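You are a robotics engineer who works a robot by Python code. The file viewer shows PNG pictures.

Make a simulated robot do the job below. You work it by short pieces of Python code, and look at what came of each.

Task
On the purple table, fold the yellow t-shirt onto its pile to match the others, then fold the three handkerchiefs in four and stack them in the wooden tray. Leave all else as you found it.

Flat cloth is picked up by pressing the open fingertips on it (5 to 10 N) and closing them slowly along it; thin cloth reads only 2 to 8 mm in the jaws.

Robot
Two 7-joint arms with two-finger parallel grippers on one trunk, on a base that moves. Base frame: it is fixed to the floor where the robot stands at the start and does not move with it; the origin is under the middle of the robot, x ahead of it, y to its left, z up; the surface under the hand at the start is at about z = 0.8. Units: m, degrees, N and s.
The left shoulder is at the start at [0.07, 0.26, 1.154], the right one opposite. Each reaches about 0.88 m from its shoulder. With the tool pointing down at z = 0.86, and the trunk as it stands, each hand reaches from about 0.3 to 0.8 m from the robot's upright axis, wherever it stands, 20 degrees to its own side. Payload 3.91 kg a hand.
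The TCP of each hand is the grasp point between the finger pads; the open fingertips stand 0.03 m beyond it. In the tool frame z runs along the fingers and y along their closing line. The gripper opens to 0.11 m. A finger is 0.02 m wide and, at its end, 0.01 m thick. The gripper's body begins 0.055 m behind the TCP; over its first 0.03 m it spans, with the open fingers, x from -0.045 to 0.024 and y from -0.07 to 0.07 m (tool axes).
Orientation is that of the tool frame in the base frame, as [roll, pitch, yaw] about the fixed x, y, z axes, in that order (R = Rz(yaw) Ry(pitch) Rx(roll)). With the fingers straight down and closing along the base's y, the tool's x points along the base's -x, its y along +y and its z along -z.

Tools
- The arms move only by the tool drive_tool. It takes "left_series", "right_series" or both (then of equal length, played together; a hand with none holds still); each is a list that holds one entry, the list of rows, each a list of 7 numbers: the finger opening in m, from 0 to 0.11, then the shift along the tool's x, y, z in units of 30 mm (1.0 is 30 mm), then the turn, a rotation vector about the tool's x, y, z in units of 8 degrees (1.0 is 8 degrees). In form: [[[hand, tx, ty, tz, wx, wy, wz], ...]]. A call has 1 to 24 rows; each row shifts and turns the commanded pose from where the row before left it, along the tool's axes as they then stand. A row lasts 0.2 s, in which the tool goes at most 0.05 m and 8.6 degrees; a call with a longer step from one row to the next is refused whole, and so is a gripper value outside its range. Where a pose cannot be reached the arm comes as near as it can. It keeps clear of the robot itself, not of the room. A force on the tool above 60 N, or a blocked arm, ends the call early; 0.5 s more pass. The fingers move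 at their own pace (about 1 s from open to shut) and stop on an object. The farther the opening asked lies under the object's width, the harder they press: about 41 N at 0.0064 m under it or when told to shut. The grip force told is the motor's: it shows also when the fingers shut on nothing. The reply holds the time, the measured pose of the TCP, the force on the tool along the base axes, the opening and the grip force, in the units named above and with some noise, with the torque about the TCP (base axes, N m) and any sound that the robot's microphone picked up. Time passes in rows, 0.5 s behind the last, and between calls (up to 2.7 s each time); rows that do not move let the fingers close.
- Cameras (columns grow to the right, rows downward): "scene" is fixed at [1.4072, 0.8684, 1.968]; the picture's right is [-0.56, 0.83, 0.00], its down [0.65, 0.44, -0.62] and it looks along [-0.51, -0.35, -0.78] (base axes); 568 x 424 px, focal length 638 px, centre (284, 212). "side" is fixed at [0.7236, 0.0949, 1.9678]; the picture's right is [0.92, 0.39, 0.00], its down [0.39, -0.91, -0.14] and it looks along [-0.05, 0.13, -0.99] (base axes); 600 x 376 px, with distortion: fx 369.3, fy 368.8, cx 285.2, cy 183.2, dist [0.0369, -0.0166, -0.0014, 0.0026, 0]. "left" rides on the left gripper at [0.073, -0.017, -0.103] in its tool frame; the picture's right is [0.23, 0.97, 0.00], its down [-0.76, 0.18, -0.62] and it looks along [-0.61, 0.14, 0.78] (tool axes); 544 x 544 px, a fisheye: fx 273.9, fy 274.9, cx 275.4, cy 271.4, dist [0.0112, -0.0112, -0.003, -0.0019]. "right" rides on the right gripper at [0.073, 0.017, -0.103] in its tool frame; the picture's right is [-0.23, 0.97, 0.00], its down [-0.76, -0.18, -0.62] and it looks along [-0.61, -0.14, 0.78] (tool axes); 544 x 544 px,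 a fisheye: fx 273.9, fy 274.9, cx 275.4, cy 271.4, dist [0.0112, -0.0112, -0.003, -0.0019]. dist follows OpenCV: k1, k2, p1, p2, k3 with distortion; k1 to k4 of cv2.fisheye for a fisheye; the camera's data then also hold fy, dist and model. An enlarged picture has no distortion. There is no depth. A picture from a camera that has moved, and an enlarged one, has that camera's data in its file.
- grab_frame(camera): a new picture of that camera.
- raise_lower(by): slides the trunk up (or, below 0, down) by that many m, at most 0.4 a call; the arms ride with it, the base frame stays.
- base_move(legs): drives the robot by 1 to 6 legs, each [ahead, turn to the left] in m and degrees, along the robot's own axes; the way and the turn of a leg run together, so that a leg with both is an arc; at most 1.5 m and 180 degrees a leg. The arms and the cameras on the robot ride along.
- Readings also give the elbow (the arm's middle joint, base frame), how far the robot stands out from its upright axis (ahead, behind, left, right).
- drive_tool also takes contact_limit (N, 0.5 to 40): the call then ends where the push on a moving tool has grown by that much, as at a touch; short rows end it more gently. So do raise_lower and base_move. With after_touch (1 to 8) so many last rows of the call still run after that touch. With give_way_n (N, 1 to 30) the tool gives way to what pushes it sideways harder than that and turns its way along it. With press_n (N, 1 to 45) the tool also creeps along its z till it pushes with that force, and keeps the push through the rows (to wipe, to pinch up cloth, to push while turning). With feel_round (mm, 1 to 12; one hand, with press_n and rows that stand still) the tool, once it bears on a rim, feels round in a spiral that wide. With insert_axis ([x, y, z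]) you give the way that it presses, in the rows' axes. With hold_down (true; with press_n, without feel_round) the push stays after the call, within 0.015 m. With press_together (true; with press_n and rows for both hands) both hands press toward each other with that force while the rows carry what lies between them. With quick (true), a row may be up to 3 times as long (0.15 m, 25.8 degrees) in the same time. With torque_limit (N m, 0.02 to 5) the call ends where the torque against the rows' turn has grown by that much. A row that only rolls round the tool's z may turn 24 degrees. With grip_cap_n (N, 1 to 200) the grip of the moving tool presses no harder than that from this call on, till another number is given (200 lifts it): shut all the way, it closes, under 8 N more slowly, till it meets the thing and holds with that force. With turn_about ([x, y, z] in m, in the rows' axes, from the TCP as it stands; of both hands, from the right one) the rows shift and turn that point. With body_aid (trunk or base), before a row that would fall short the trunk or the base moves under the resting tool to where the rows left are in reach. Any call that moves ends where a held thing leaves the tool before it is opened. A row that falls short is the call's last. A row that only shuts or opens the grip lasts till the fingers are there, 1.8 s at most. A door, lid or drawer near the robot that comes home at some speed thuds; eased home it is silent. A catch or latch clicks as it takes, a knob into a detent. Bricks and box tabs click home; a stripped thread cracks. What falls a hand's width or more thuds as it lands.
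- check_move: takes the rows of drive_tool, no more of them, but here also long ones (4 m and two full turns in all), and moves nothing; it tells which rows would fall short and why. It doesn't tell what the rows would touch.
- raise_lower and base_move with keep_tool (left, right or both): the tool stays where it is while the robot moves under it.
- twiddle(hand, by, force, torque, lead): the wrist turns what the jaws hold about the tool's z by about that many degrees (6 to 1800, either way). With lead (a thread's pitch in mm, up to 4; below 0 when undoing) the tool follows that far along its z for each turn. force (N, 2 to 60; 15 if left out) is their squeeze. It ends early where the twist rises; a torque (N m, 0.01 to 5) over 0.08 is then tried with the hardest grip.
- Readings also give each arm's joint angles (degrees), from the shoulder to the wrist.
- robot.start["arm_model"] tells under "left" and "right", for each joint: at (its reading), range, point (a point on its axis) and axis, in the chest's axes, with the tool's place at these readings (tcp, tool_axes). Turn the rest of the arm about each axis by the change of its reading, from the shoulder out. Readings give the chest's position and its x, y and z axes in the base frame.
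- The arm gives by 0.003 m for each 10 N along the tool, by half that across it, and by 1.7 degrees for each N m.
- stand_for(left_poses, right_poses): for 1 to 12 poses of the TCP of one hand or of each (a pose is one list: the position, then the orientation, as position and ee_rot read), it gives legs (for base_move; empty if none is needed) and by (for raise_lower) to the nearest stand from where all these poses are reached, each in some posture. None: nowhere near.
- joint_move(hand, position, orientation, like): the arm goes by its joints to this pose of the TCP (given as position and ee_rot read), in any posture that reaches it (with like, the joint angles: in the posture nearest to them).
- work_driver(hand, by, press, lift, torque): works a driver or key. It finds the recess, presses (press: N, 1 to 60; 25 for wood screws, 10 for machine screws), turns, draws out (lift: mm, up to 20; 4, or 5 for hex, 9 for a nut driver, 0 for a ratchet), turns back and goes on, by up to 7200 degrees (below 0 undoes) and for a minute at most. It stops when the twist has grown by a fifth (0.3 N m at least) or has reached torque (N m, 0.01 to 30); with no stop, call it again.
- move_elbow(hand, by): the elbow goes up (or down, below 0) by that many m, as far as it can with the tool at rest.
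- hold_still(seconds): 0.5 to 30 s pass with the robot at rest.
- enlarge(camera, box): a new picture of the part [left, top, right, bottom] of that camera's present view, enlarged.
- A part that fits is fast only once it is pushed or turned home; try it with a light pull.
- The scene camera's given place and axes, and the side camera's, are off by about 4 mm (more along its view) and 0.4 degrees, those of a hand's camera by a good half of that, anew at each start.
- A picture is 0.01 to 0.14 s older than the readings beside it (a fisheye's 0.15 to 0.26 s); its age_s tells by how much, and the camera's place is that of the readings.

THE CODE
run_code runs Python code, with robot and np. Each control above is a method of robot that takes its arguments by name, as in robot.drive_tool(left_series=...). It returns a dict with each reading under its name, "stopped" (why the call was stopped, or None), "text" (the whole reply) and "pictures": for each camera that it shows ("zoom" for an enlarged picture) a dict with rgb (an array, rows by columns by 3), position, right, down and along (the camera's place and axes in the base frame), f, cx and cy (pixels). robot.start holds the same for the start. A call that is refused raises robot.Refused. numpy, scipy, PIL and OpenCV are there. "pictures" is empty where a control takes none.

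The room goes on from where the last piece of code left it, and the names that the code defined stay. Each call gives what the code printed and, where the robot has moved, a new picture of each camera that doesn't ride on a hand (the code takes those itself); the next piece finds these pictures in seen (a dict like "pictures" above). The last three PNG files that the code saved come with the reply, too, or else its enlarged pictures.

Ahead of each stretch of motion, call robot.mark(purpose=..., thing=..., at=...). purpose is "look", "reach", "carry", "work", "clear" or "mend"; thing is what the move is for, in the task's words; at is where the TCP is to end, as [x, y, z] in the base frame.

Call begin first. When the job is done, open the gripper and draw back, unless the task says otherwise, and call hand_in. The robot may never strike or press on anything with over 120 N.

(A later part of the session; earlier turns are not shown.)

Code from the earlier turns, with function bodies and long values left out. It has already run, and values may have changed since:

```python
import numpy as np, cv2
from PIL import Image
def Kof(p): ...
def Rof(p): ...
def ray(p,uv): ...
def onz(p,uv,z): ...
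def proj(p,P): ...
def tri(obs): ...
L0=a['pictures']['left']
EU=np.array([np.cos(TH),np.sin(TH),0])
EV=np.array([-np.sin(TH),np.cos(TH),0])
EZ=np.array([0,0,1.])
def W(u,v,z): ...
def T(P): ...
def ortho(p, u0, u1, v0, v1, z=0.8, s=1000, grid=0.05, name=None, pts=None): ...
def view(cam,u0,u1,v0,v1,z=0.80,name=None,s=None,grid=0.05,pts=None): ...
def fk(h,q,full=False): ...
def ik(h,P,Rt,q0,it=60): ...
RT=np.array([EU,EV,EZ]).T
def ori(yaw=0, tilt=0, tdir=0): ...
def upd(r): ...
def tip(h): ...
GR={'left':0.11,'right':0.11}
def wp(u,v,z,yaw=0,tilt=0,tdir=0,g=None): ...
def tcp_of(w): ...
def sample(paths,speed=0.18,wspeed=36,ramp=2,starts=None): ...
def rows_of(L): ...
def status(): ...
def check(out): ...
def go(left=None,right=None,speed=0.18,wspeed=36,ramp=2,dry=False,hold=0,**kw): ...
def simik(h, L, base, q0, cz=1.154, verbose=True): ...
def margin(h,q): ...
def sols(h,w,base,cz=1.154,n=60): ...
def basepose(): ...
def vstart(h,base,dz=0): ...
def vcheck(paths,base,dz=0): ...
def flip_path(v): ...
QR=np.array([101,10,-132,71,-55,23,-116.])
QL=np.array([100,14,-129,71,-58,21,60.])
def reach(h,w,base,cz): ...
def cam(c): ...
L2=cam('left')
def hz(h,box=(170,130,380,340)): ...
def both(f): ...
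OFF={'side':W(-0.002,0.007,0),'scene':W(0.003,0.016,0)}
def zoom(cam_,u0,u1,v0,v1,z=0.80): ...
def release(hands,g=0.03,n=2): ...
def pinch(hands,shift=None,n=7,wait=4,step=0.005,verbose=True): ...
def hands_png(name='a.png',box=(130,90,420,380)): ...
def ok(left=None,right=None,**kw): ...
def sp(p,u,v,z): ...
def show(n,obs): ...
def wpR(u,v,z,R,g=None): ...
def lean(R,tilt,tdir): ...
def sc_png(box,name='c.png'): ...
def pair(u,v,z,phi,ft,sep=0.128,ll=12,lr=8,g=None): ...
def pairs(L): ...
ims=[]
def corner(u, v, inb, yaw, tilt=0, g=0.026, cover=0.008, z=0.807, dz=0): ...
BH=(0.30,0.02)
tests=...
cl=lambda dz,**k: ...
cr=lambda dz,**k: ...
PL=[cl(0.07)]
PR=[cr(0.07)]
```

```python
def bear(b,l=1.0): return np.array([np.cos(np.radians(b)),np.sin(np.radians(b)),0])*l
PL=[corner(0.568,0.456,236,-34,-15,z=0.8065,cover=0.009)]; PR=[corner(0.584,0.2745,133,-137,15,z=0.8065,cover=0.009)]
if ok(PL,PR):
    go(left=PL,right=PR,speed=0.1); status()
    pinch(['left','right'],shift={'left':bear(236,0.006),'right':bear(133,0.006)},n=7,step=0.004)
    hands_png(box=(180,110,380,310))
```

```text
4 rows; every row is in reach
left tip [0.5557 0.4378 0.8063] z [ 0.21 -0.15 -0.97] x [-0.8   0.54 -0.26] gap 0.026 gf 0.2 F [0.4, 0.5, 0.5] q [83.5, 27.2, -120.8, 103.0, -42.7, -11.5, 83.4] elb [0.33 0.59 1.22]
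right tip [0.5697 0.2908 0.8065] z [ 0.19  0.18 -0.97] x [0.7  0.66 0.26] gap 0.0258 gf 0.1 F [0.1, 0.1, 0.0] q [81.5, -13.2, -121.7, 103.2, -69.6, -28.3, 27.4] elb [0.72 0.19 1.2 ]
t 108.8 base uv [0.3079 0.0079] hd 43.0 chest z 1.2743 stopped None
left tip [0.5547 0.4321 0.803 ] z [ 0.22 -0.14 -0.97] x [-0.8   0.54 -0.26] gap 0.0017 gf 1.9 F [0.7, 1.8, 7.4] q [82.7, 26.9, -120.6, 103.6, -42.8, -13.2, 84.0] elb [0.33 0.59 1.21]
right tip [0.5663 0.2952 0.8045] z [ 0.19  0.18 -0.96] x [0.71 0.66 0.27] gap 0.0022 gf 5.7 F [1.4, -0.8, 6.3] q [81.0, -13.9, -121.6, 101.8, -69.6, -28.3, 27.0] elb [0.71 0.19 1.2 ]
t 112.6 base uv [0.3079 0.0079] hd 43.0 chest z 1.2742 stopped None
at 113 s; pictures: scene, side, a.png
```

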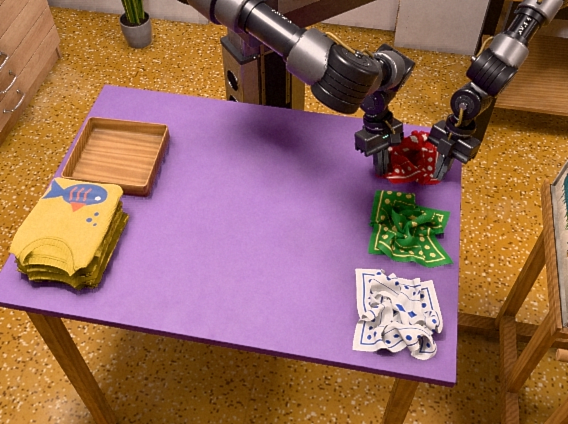

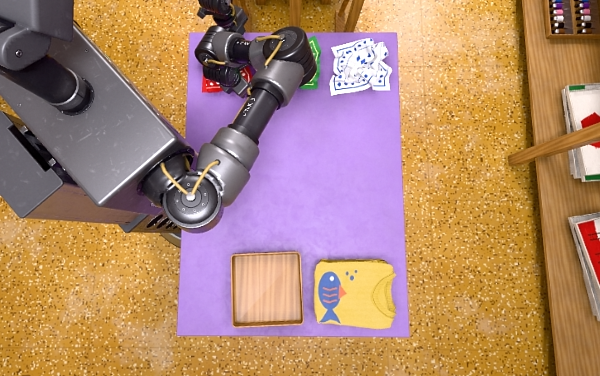

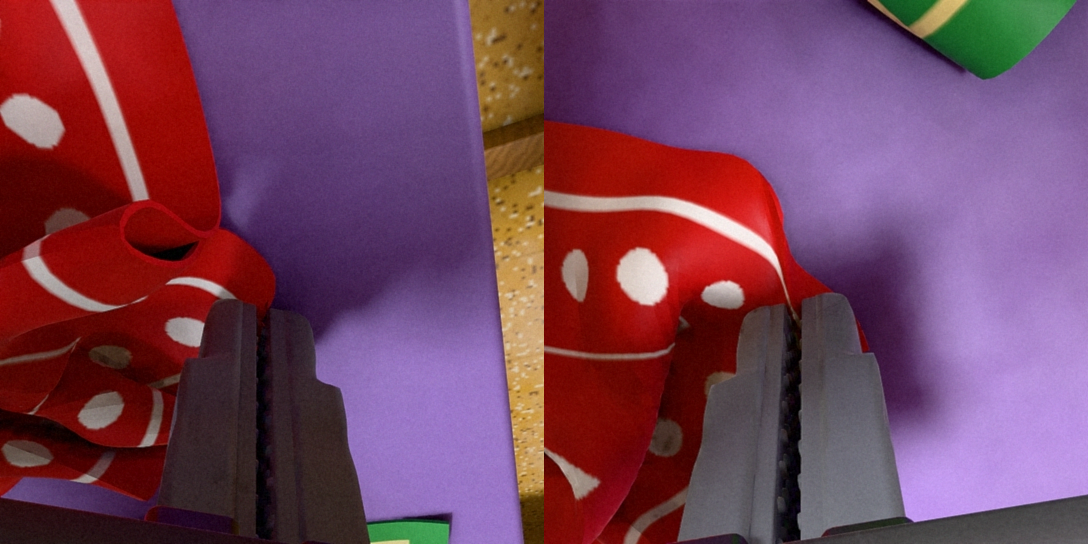

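```python
def hk(u,v,z,phi,sep,yl=-45,yr=-135,tl=-15,tr=15,ft=0,g=None):
    # pair holding two corners; phi = heading the pair faces (0: left hand at +v)
    d=bear(phi+90); c=np.array([u,v,z])
    RL=lean(ori(yl+phi,tl,180+yl+phi),ft,phi); RR=lean(ori(yr+phi,tr,180+yr+phi),ft,phi)
    return (c+d*sep/2,RL,g),(c-d*sep/2,RR,g)
def hks(L,**k):
    P=[hk(*x,**k) for x in L]; return dict(left=[p[0] for p in P],right=[p[1] for p in P])
robot.mark(purpose='carry',thing='red handkerchief',at=list(W(0.88,0.01,1.1)))
P=hks([(0.553,0.36,0.88,5,0.145),(0.56,0.33,1.02,15,0.175),(0.66,0.29,1.13,43,0.19)])
if ok(**P):
    go(**P,speed=0.16); status()
    r=upd(robot.base_move(legs=[[0,-43]])); status()
    pc=robot.enlarge(camera='scene',box=[120,60,380,280])['pictures']['zoom']; pc['position']=np.array(pc['position'])+OFF['scene']
    Image.fromarray(pc['rgb']).save('c.png')
    def frontal(p,u,v0,v1,z0,z1,s=2500,name='b.png'):
        H=int((z1-z0)*s);Wd=int((v1-v0)*s); vv,zz=np.meshgrid(v1-(np.arange(Wd)+.5)/s,z1-(np.arange(H)+.5)/s)
        P=u*EU+vv.reshape(-1,1)*EV+zz.reshape(-1,1)*EZ; q=proj(p,P).astype(np.float32).reshape(H,Wd,2)
        im=cv2.remap(np.ascontiguousarray(p['rgb']),q[...,0],q[...,1],cv2.INTER_CUBIC)
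        for z in np.arange(np.ceil(z0/0.02),z1/0.02)*0.02: y=int((z1-z)*s); cv2.line(im,(0,y),(Wd,y),(60,60,60),1); cv2.putText(im,'%.2f'%z,(2,y-2),0,0.4,(0,0,0),1,cv2.LINE_AA)
        for v in np.arange(np.ceil(v0/0.02),v1/0.02)*0.02: x=int((v1-v)*s); cv2.line(im,(x,0),(x,H),(60,60,60),1); cv2.putText(im,'%.2f'%v,(x+2,12),0,0.4,(0,0,0),1,cv2.LINE_AA)
        Image.fromarray(im).save(name)
    c=(tip('left')[0]+tip('right')[0])/2; frontal(pc,c[0],c[1]-0.17,c[1]+0.17,c[2]-0.3,c[2]+0.05)
    hands_png(box=(130,60,420,350))
```

```text
14 rows; every row is in reach
left tip [0.5959 0.3607 1.1271] z [ 0.25 -0.01 -0.97] x [-0.97  0.03 -0.25] gap 0.0 gf 32.1 F [-0.1, 0.6, 0.6] q [122.1, 17.3, -102.5, 122.2, -63.5, 11.7, 153.4] elb [0.35 0.53 1.47]
right tip [0.7262 0.2225 1.1273] z [ 0.01  0.26 -0.97] x [0.04 0.97 0.26] gap 0.0022 gf 5.5 F [0.0, 0.1, -0.1] q [121.7, 29.4, -102.3, 127.8, -66.6, 11.6, -33.7] elb [ 0.86 -0.05  1.45]
t 116.0 base uv [0.3079 0.0079] hd 43.0 chest z 1.2746 stopped None
left tip [0.7557 0.0706 1.1263] z [ 0.17 -0.18 -0.97] x [-0.69  0.68 -0.25] gap 0.0 gf 32.5 F [0.4, 0.4, 0.1] q [122.0, 17.3, -102.6, 122.3, -63.6, 11.5, 153.3] elb [0.69 0.36 1.46]
right tip [ 0.7572 -0.1194  1.1269] z [ 0.18  0.18 -0.97] x [0.68 0.68 0.26] gap 0.0022 gf 5.4 F [0.3, 0.3, -0.3] q [121.6, 29.2, -102.3, 127.8, -66.7, 11.6, -33.5] elb [ 0.67 -0.41  1.45]
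t 118.5 base uv [0.3026 0.0124] hd 0.10000000000000142 chest z 1.2746 stopped None
at 119 s; pictures: scene, side, c.png, b.png, a.png
```

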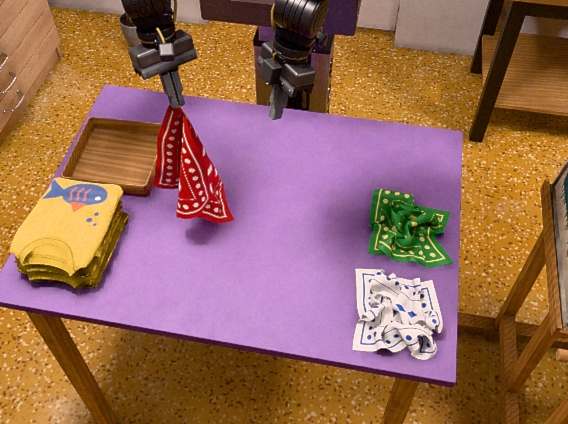

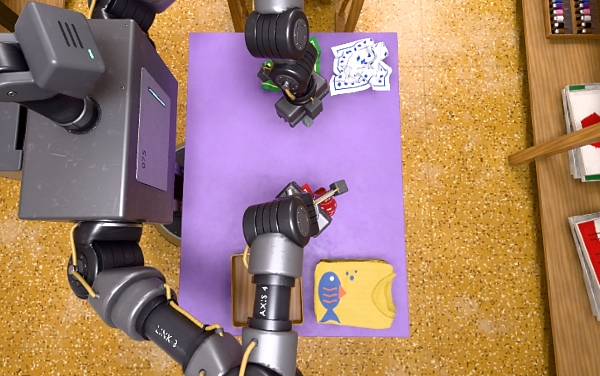

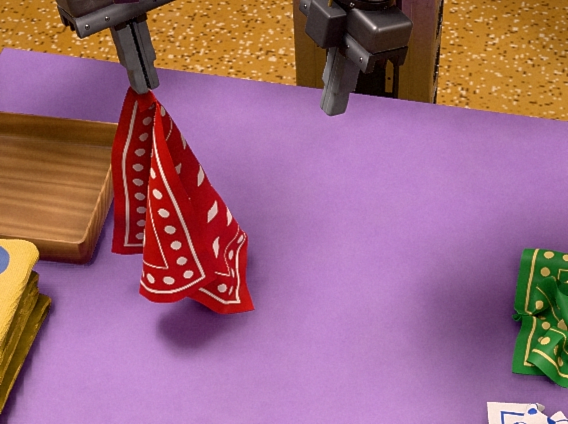

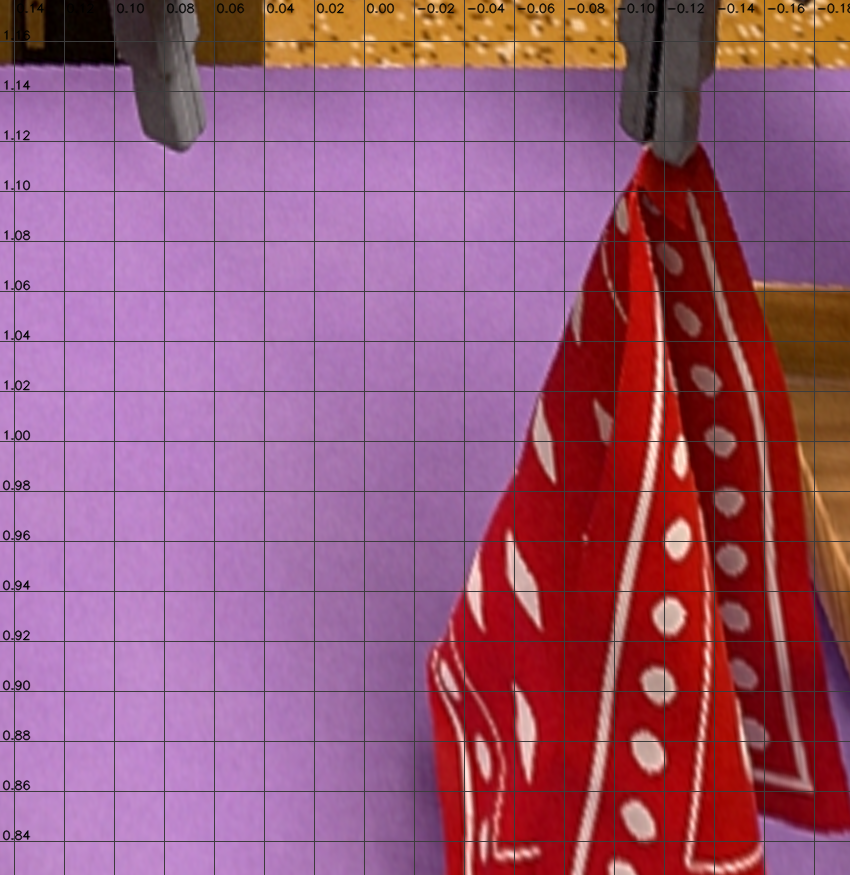

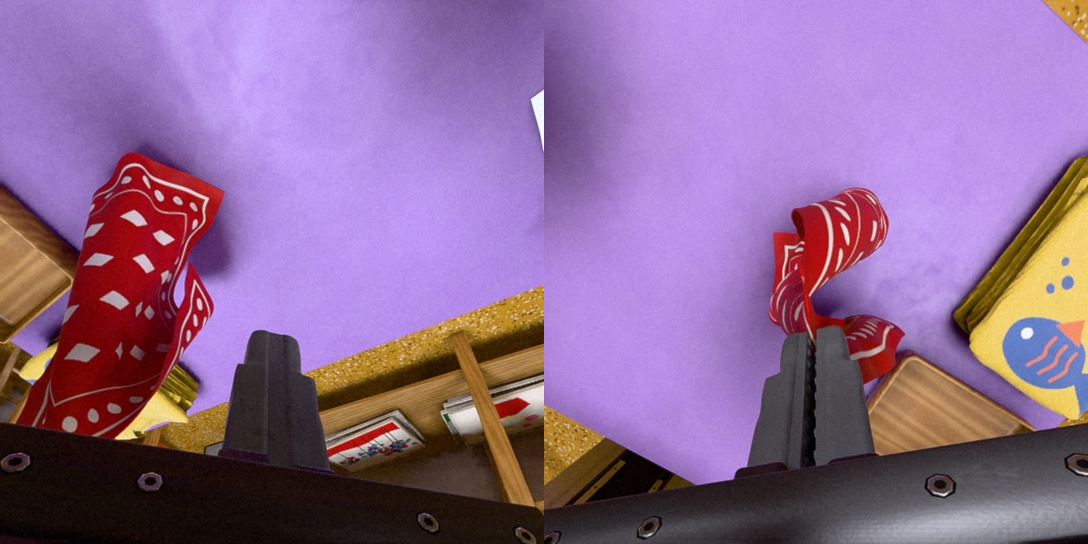

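```python
def ez(c,box):
    p=dict(robot.enlarge(camera=c,box=list(box))['pictures']['zoom'])
    if c in OFF: p['position']=np.array(p['position'])+OFF[c]
    return p
pc=ez('scene',(130,95,260,235)); zl=ez('left',(120,110,290,310)); zr=ez('right',(215,130,355,290)); ps=ez('side',(280,165,360,235))
Image.fromarray(np.hstack([zl['rgb'],zr['rgb']])).save('a.png')
Image.fromarray(pc['rgb']).resize((1136,848),Image.LANCZOS).save('c.png')
Image.fromarray(ps['rgb']).save('b.png')
```

```text
at 122 s; pictures: a.png, c.png, b.png
```

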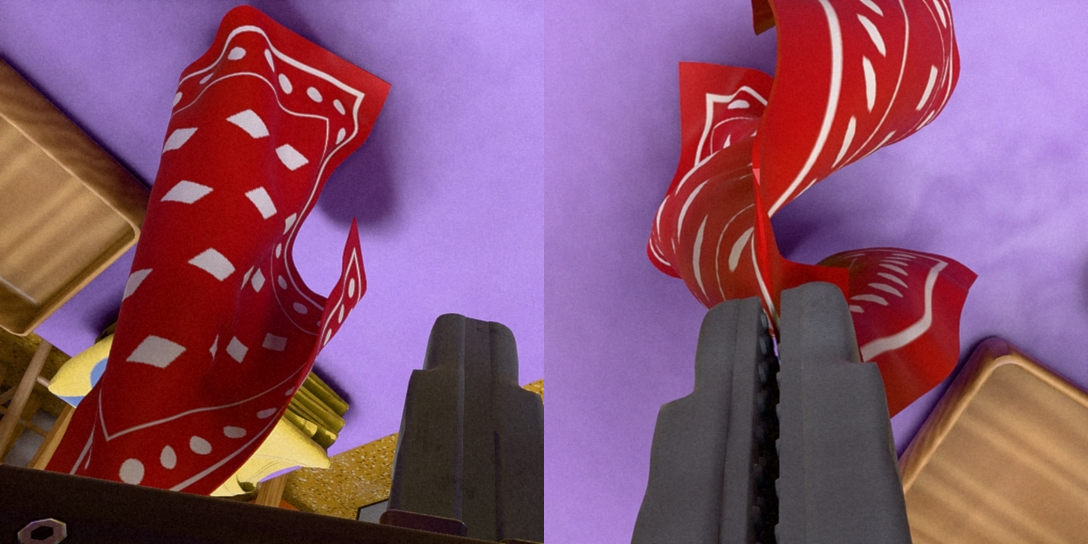

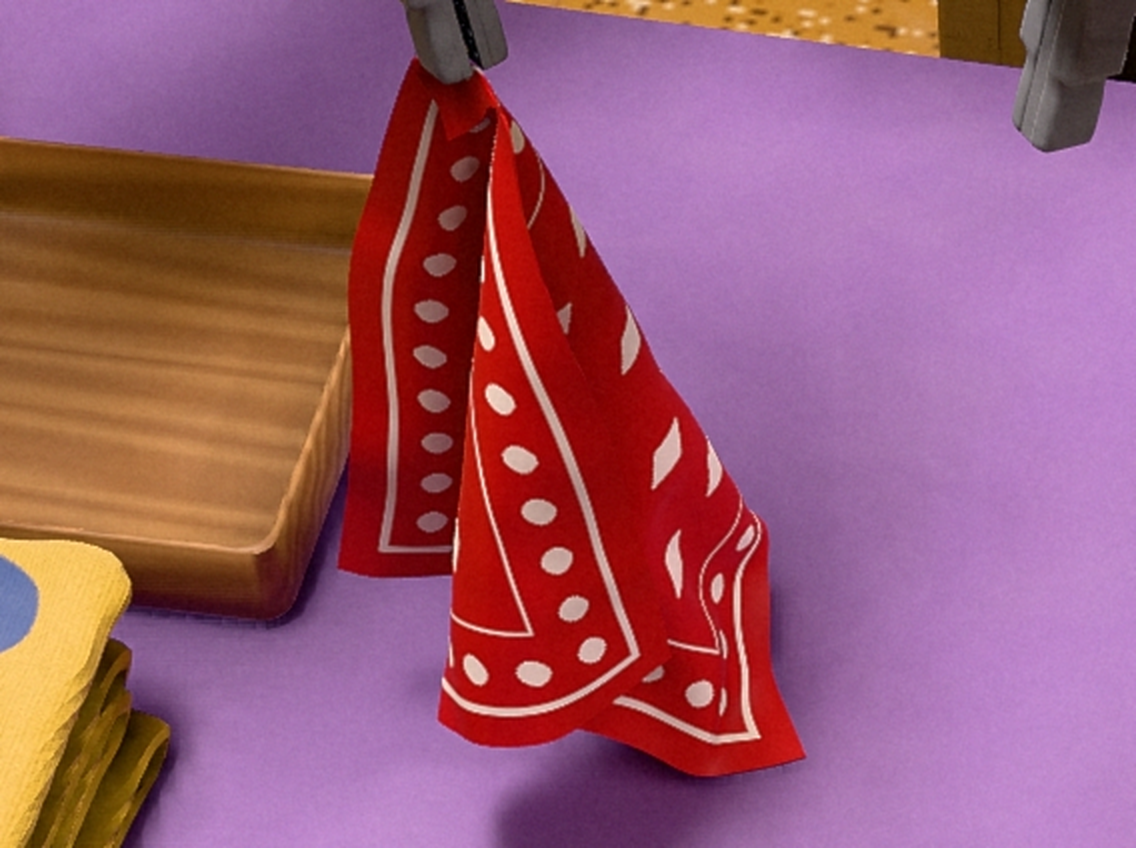

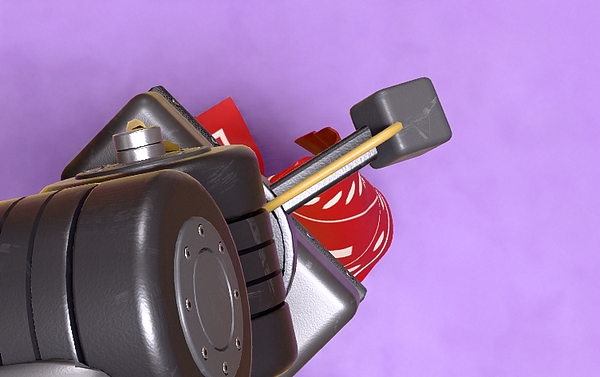

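```python
h2=lambda x,y:(x/2,y/2)
show('A tip',[(pc,h2(670,660)),(zl,(355,217))])
show('A line corner',[(pc,h2(637,655)),(zl,(355,249))])
show('A dot1',[(pc,h2(592,650)),(zl,(346,270))])
show('B tip',[(pc,h2(338,568)),(zr,(977-544,274))])
show('B line corner',[(pc,h2(381,549)),(zr,(946-544,263))])
show('C tip',[(pc,h2(805,757)),(zl,(391,86)),(zr,(680-544,62)),(ps,(230,97))])
print(tip('right')[0])
# the free edge of A, by epipolar matching of the outline
def curve_match(p1,pts1,p2,poly2):
    poly2=np.array(poly2,float); t=np.linspace(0,len(poly2)-1,400); dense=np.c_[np.interp(t,np.arange(len(poly2)),poly2[:,0]),np.interp(t,np.arange(len(poly2)),poly2[:,1])]
    for q in pts1:
        res=[tri([(p1,q),(p2,d)]) for d in dense]; k=np.argmin([sum(r[1]) for r in res]); print(q,T(res[k][0]),res[k][1])
curve_match(pc,[h2(*x) for x in[(530,230),(575,350),(620,470),(650,570)]],zl,[(210,495),(265,432),(305,380),(335,335),(367,290),(355,217)])
```

```text
A tip [ 0.8001 -0.0622  0.8831] [0.0034, 0.0034]
A line corner [ 0.8121 -0.0694  0.8984] [0.003, 0.003]
A dot1 [ 0.8185 -0.0826  0.9051] [0.002, 0.002]
B tip [ 0.7718 -0.1984  0.8686] [0.0019, 0.0019]
B line corner [ 0.7687 -0.181   0.8796] [0.002, 0.002]
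C tip [ 0.7706 -0.0243  0.7965] [0.0029, 0.0036, 0.0011, 0.0006]
[ 0.7572 -0.1194  1.1269]
(265.0, 115.0) [ 0.794  -0.0889  1.0863] [0.0001, 0.0001]
(287.5, 175.0) [ 0.8028 -0.0764  1.0422] [0.0001, 0.0001]
(310.0, 235.0) [ 0.8094 -0.0642  0.9929] [0.0001, 0.0001]
(325.0, 285.0) [ 0.8161 -0.056   0.9503] [0.0001, 0.0001]
at 122 s; pictures: none, as the robot has not moved
```

```python
robot.mark(purpose='mend',thing='red handkerchief',at=list(W(0.81,-0.06,0.91)))
RG=ori(-80,68,-80); tg=np.array([0.814,-0.088,0.900])
PL=[wp(0.78,0.05,1.02,-62,35,-70,g=0.052),(tg-RG[:,2]*0.065,RG,None)]
if ok(PL+[(tg,RG,None)]):
    go(left=PL); status()
    pc=ez('scene',(130,95,300,235)); zl=ez('left',(160,60,400,300))
    for p_,n in((pc,'c.png'),(zl,'a.png')):
        im=p_['rgb'].copy()
        for X in([0.8001,-0.0622,0.8831],tg):
            q=proj(p_,RT@np.array(X))[0]; cv2.circle(im,(int(q[0]),int(q[1])),4,(0,255,0),1)
        Image.fromarray(im).resize((im.shape[1]*2,im.shape[0]*2),Image.LANCZOS).save(n)
```

```text
13 rows; every row is in reach
left tip [ 0.8037 -0.0289  0.9243] z [ 0.16 -0.91 -0.37] x [-0.06  0.37 -0.93] gap 0.0515 gf 0.1 F [0.0, -0.1, -0.2] q [66.4, 31.4, -104.3, 101.4, -2.2, 1.4, 62.4] elb [0.68 0.44 1.13]
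right tip [ 0.7572 -0.1199  1.1268] z [ 0.18  0.18 -0.97] x [0.68 0.68 0.26] gap 0.0022 gf 5.2 F [0.2, 0.2, -0.4] q [121.6, 29.2, -102.3, 127.8, -66.7, 11.7, -33.6] elb [ 0.67 -0.41  1.45]
t 124.4 base uv [0.3025 0.0124] hd 0.10000000000000142 chest z 1.274 stopped None
at 124 s; pictures: scene, side, c.png, a.png
```

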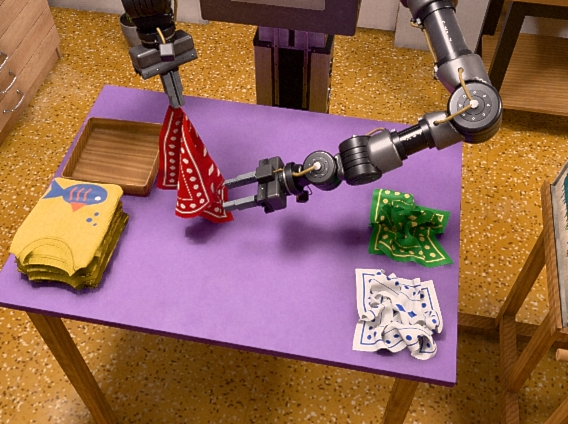

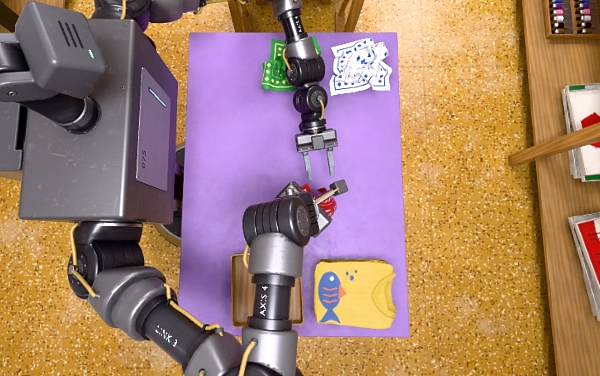

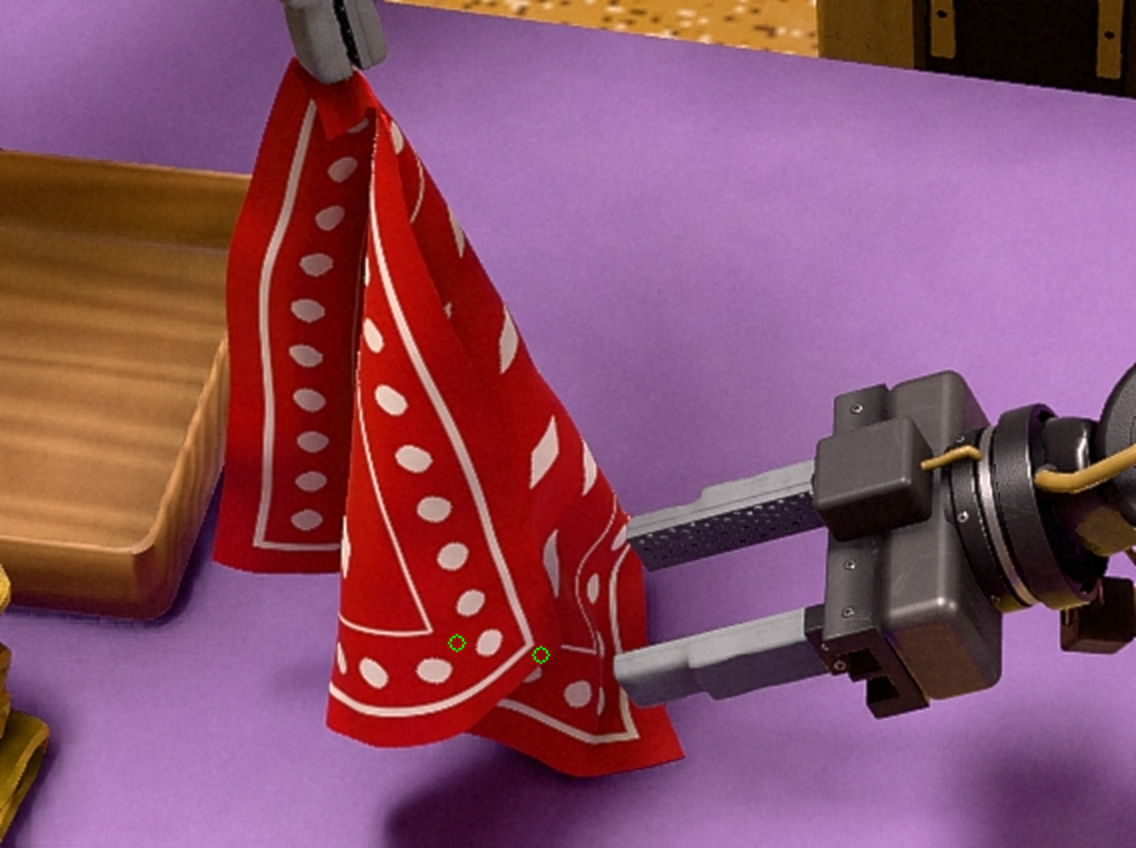

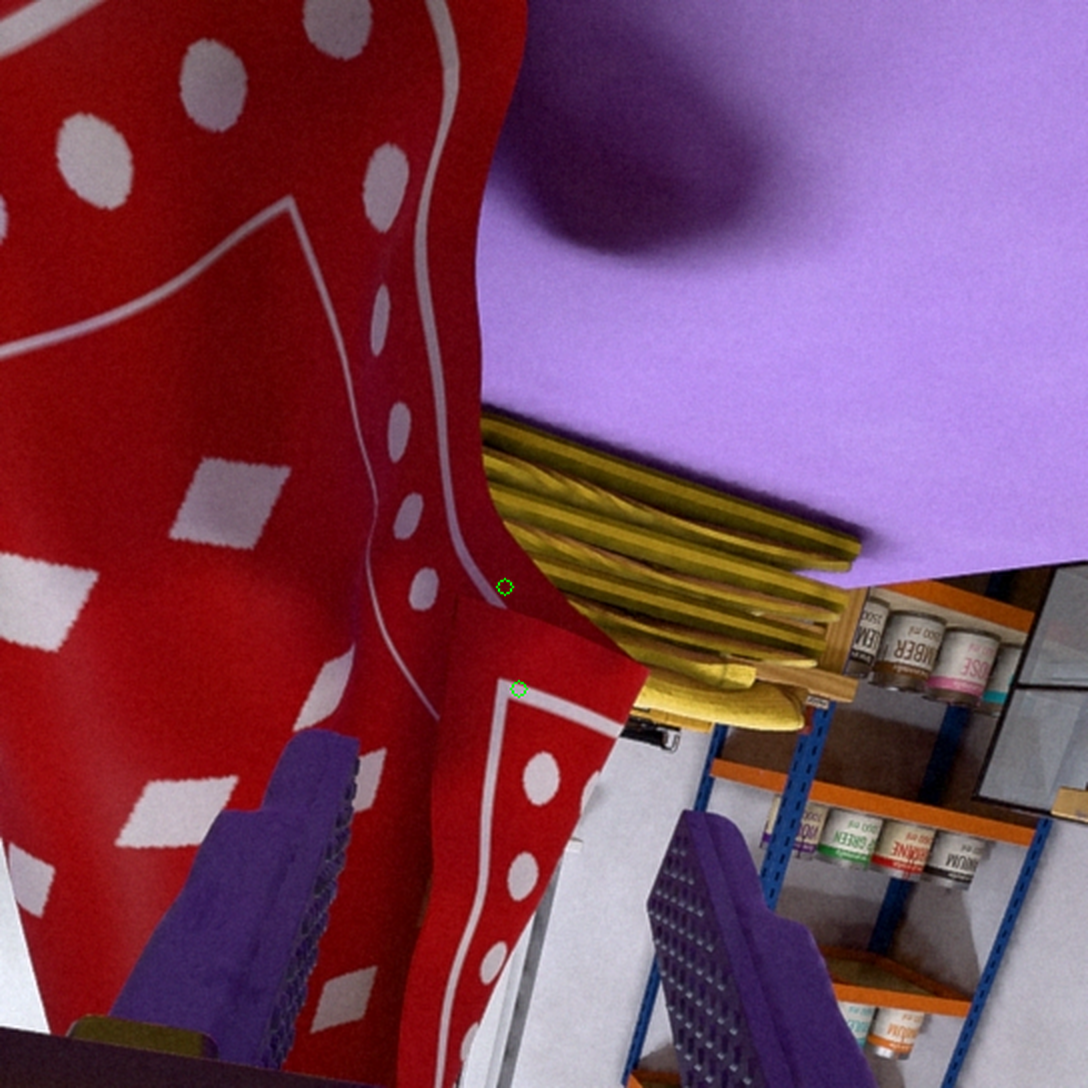

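```python
show('A tip',[(pc,h2(562,652)),(zl,h2(457,598))])
show('A line corner',[(pc,h2(529,646)),(zl,h2(503,683))])
show('dot1',[(pc,h2(489,643)),(zl,h2(541,778))])
show('dot2 up',[(pc,h2(469,602)),(zl,h2(522,876))])
show('dot3 up',[(pc,h2(453,556)),(zl,h2(493,962))])
show('dot2 along',[(pc,h2(433,671)),(zl,h2(598,795))])
```

```text
A tip [ 0.7938 -0.0561  0.8851] [0.0042, 0.0042]
A line corner [ 0.8059 -0.0638  0.8986] [0.0025, 0.0025]
dot1 [ 0.8206 -0.0727  0.9158] [0.0025, 0.0025]
dot2 up [ 0.8221 -0.0769  0.9386] [0.0022, 0.0022]
dot3 up [ 0.8207 -0.0804  0.9607] [0.0022, 0.0022]
dot2 along [ 0.8395 -0.0875  0.9184] [0.0018, 0.0018]
at 124 s; pictures: none, as the robot has not moved
```

```python
RG=ori(-66,68,-66); tg=np.array([0.821,-0.083,0.900])
PL=[(tg,RG,None)]
if ok(PL):
    go(left=PL,speed=0.08)
    r=upd(robot.drive_tool(left_series=[[[g,0,0,0,0,0,0] for g in(0.0,0.0)]])); GR['left']=0.0; status()
    sc_png((130,95,300,235)); Image.fromarray(hz('left',(160,100,400,340))['rgb']).save('a.png')
```

```text
4 rows; every row is in reach
left tip [ 0.8207 -0.0832  0.9001] z [ 0.38 -0.85 -0.37] x [-0.15  0.34 -0.93] gap 0.002 gf 40.5 F [-0.1, 0.3, 0.1] q [59.4, 22.8, -102.3, 98.9, 4.8, -17.2, 62.4] elb [0.68 0.39 1.09]
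right tip [ 0.7571 -0.12    1.1268] z [ 0.18  0.18 -0.97] x [0.68 0.68 0.26] gap 0.0022 gf 5.0 F [0.1, 0.3, -0.6] q [121.5, 29.2, -102.4, 127.8, -66.7, 11.5, -33.5] elb [ 0.67 -0.41  1.45]
t 127.2 base uv [0.3025 0.0124] hd 0.10000000000000142 chest z 1.2753 stopped None
at 127 s; pictures: scene, side, c.png, a.png
```

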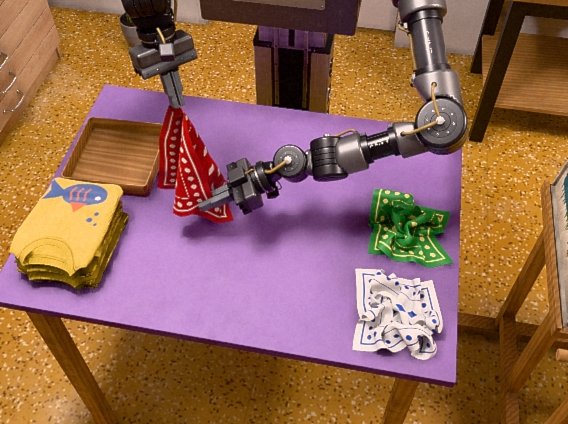

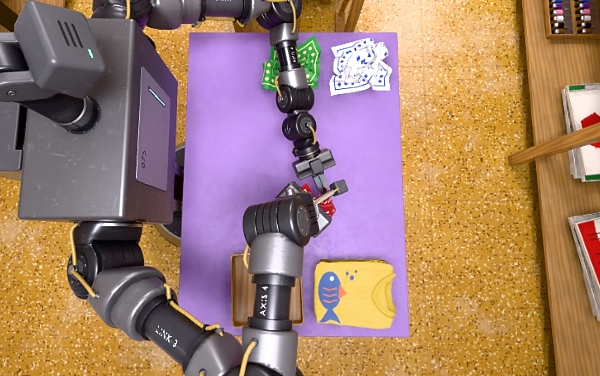

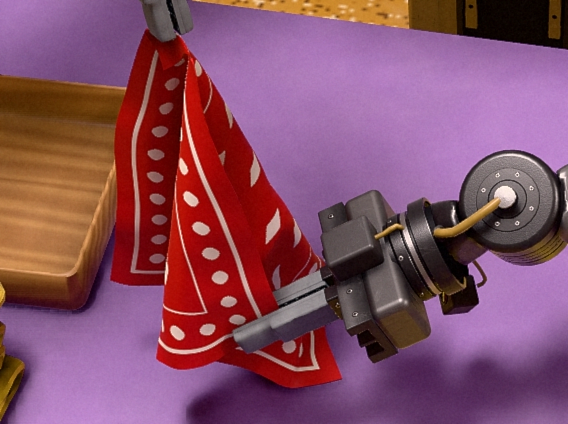

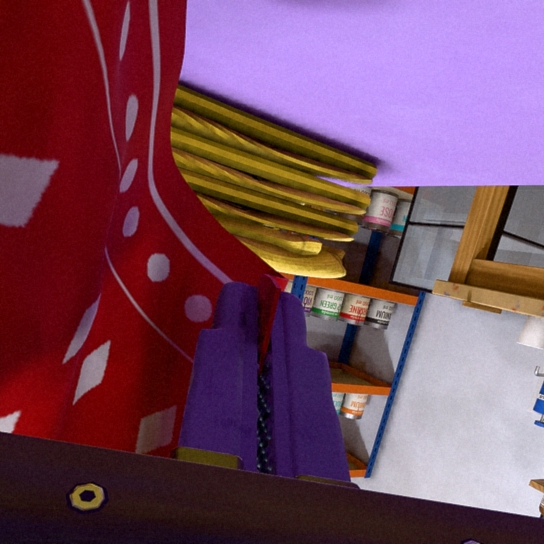

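```python
robot.mark(purpose='carry',thing='red handkerchief',at=list(W(0.90,0.13,1.13)))
RRk=ori(-135,15,45)
PL=[wp(0.83,0.02,0.945,-75,50,-72),wp(0.86,0.105,1.03,-85,25,-60),wp(0.905,0.128,1.10,-90,14,-10)]
PR=[wpR(0.78,-0.115,1.125,RRk),wpR(0.84,-0.108,1.115,lean(RRk,3,0)),wpR(0.905,-0.104,1.10,lean(RRk,5,0))]
if ok(PL,PR):
    go(left=PL,right=PR,speed=0.15); status()
    pc=ez('scene',(90,100,330,290)); Image.fromarray(pc['rgb']).resize((1136,848),Image.LANCZOS).save('c.png')
    frontal(pc,0.905,-0.17,0.19,0.79,1.15)
    hands_png(box=(130,60,420,350))
```

```text
12 rows; every row is in reach
left tip [0.9046 0.1278 1.1006] z [ 0.24 -0.04 -0.97] x [ 0.    1.   -0.04] gap 0.002 gf 41.0 F [0.3, -0.6, 0.3] q [116.8, 14.6, -113.1, 93.0, -67.3, 12.0, 78.7] elb [0.71 0.34 1.43]
right tip [ 0.9052 -0.1043  1.1004] z [ 0.27  0.18 -0.95] x [0.66 0.68 0.32] gap 0.0022 gf 5.3 F [-0.4, 0.3, 0.1] q [114.0, 21.6, -108.8, 97.3, -63.3, 8.3, -57.4] elb [ 0.71 -0.36  1.41]
t 130.4 base uv [0.3025 0.0124] hd 0.10000000000000142 chest z 1.2755 stopped None
at 131 s; pictures: scene, side, c.png, b.png, a.png
```

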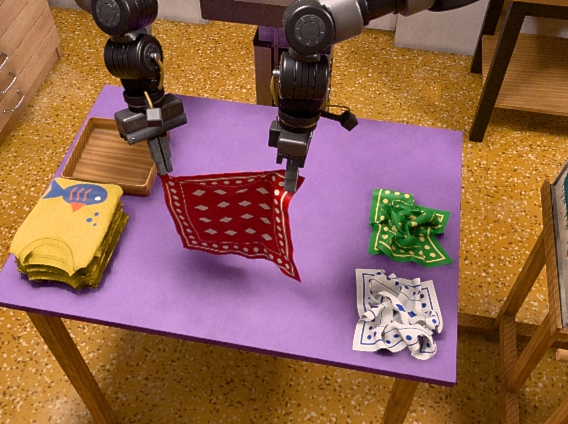

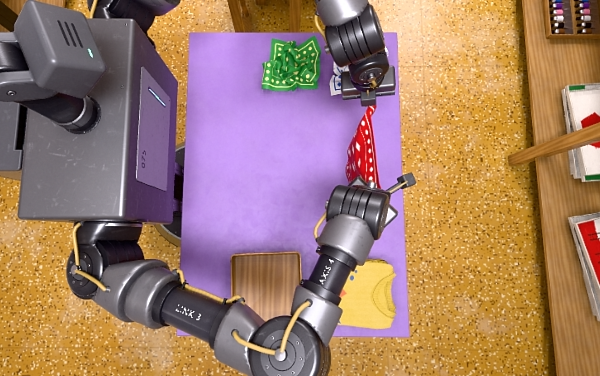

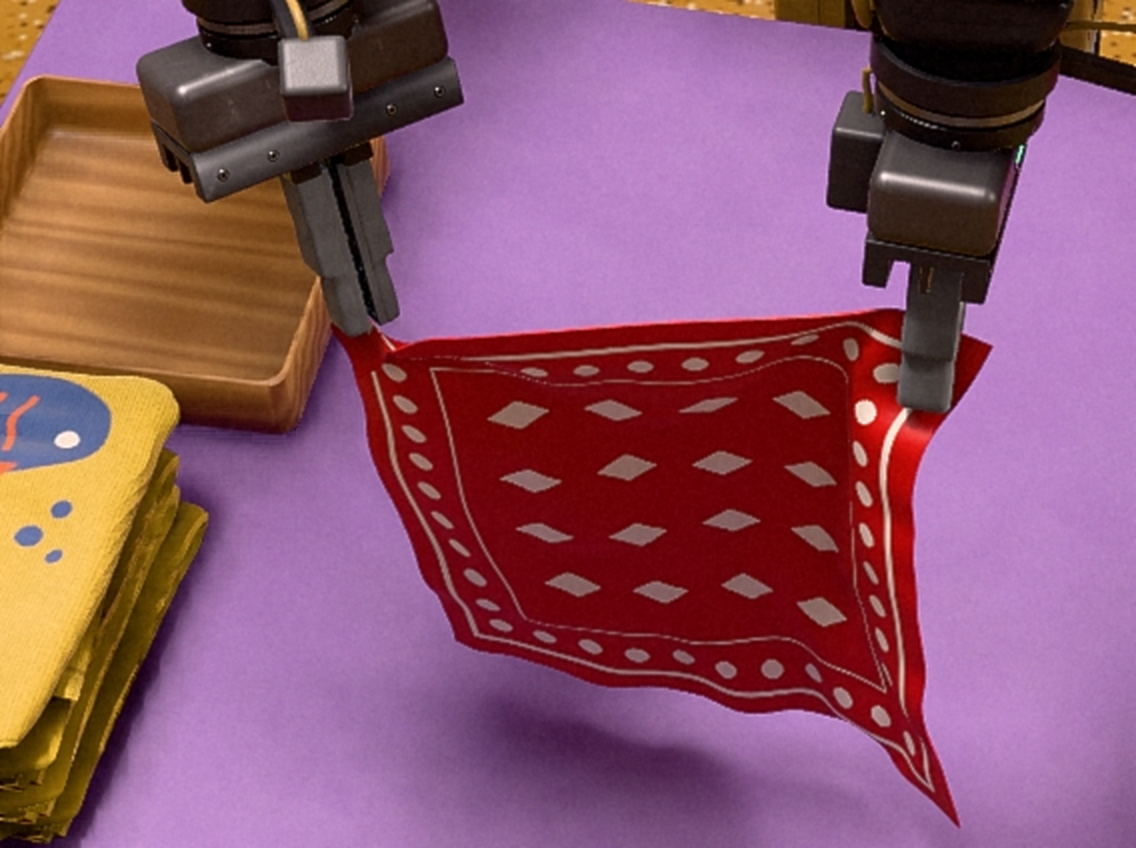

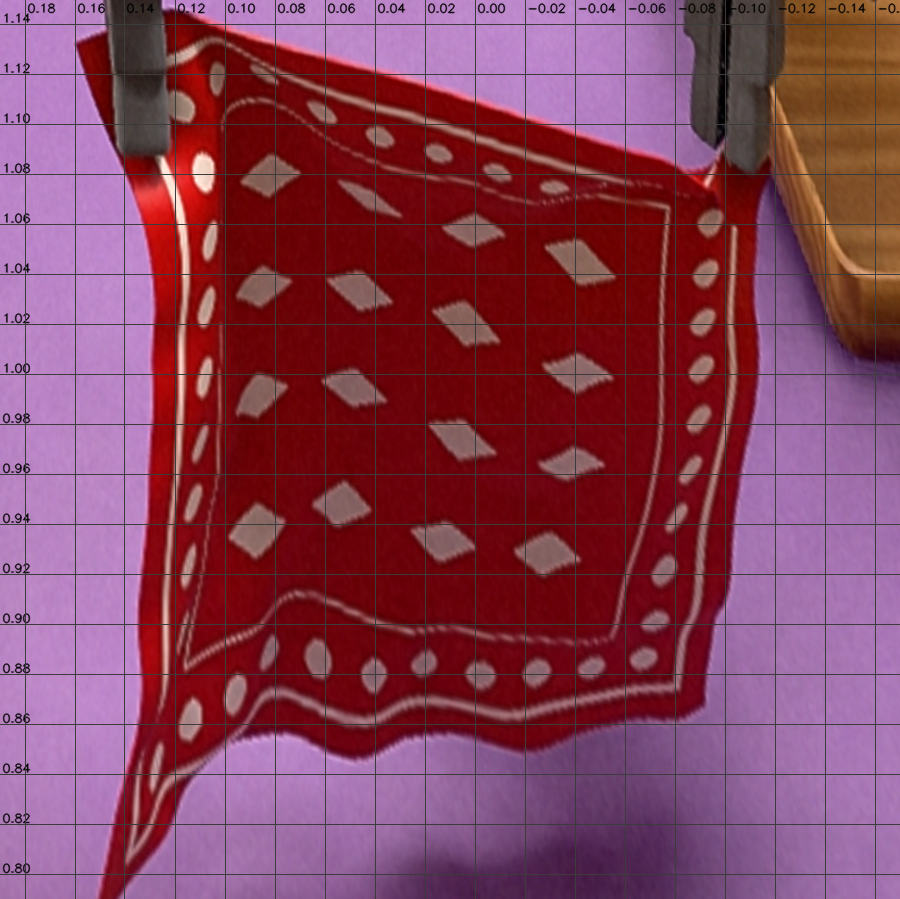

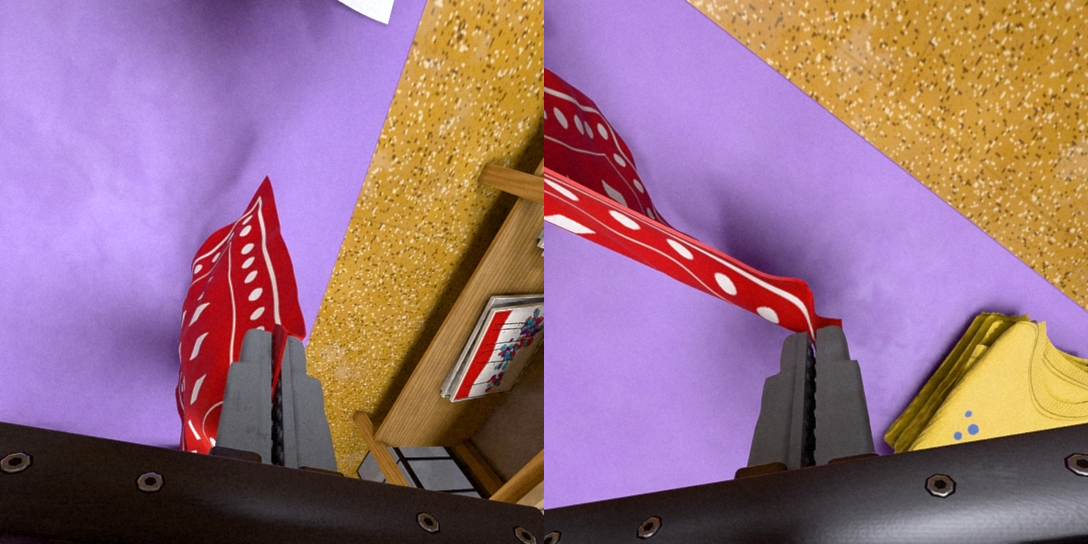

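```python
robot.mark(purpose='work',thing='red handkerchief',at=list(W(0.675,0.135,0.95)))
RLk=ori(-90,8,0)
pts=[(0.865,1.075),(0.76,0.99),(0.675,0.925)]
PL=[wpR(u,0.137,z-0.012,RLk) for u,z in pts]; PR=[wpR(u,-0.112,z,RRk) for u,z in pts]
if ok(PL,PR):
    go(left=PL,right=PR,speed=0.13); status()
    view('side',0.60,0.92,-0.19,0.21,z=0.802,name='b.png',s=2500,grid=0.02)
    pc=ez('scene',(130,100,360,280)); Image.fromarray(pc['rgb']).resize((1136,848),Image.LANCZOS).save('c.png')
    ortho(pc,0.60,0.92,-0.19,0.21,0.802,2500,0.02,'a.png')
```

```text
11 rows; every row is in reach
left tip [0.6748 0.1381 0.9124] z [ 0.14  0.   -0.99] x [0. 1. 0.] gap 0.002 gf 41.2 F [1.5, -2.5, -0.1] q [98.2, 9.8, -119.5, 133.9, -68.0, -20.0, 119.9] elb [0.75 0.31 1.31]
right tip [ 0.6748 -0.1116  0.924 ] z [ 0.19  0.19 -0.96] x [0.68 0.69 0.27] gap 0.0025 gf 7.2 F [-1.3, 2.7, -0.1] q [96.0, 20.1, -116.7, 139.2, -63.1, -28.8, -22.4] elb [ 0.74 -0.35  1.3 ]
t 134.5 base uv [0.3025 0.0124] hd 0.10000000000000142 chest z 1.2744 stopped None
at 135 s; pictures: scene, side, b.png, c.png, a.png
```

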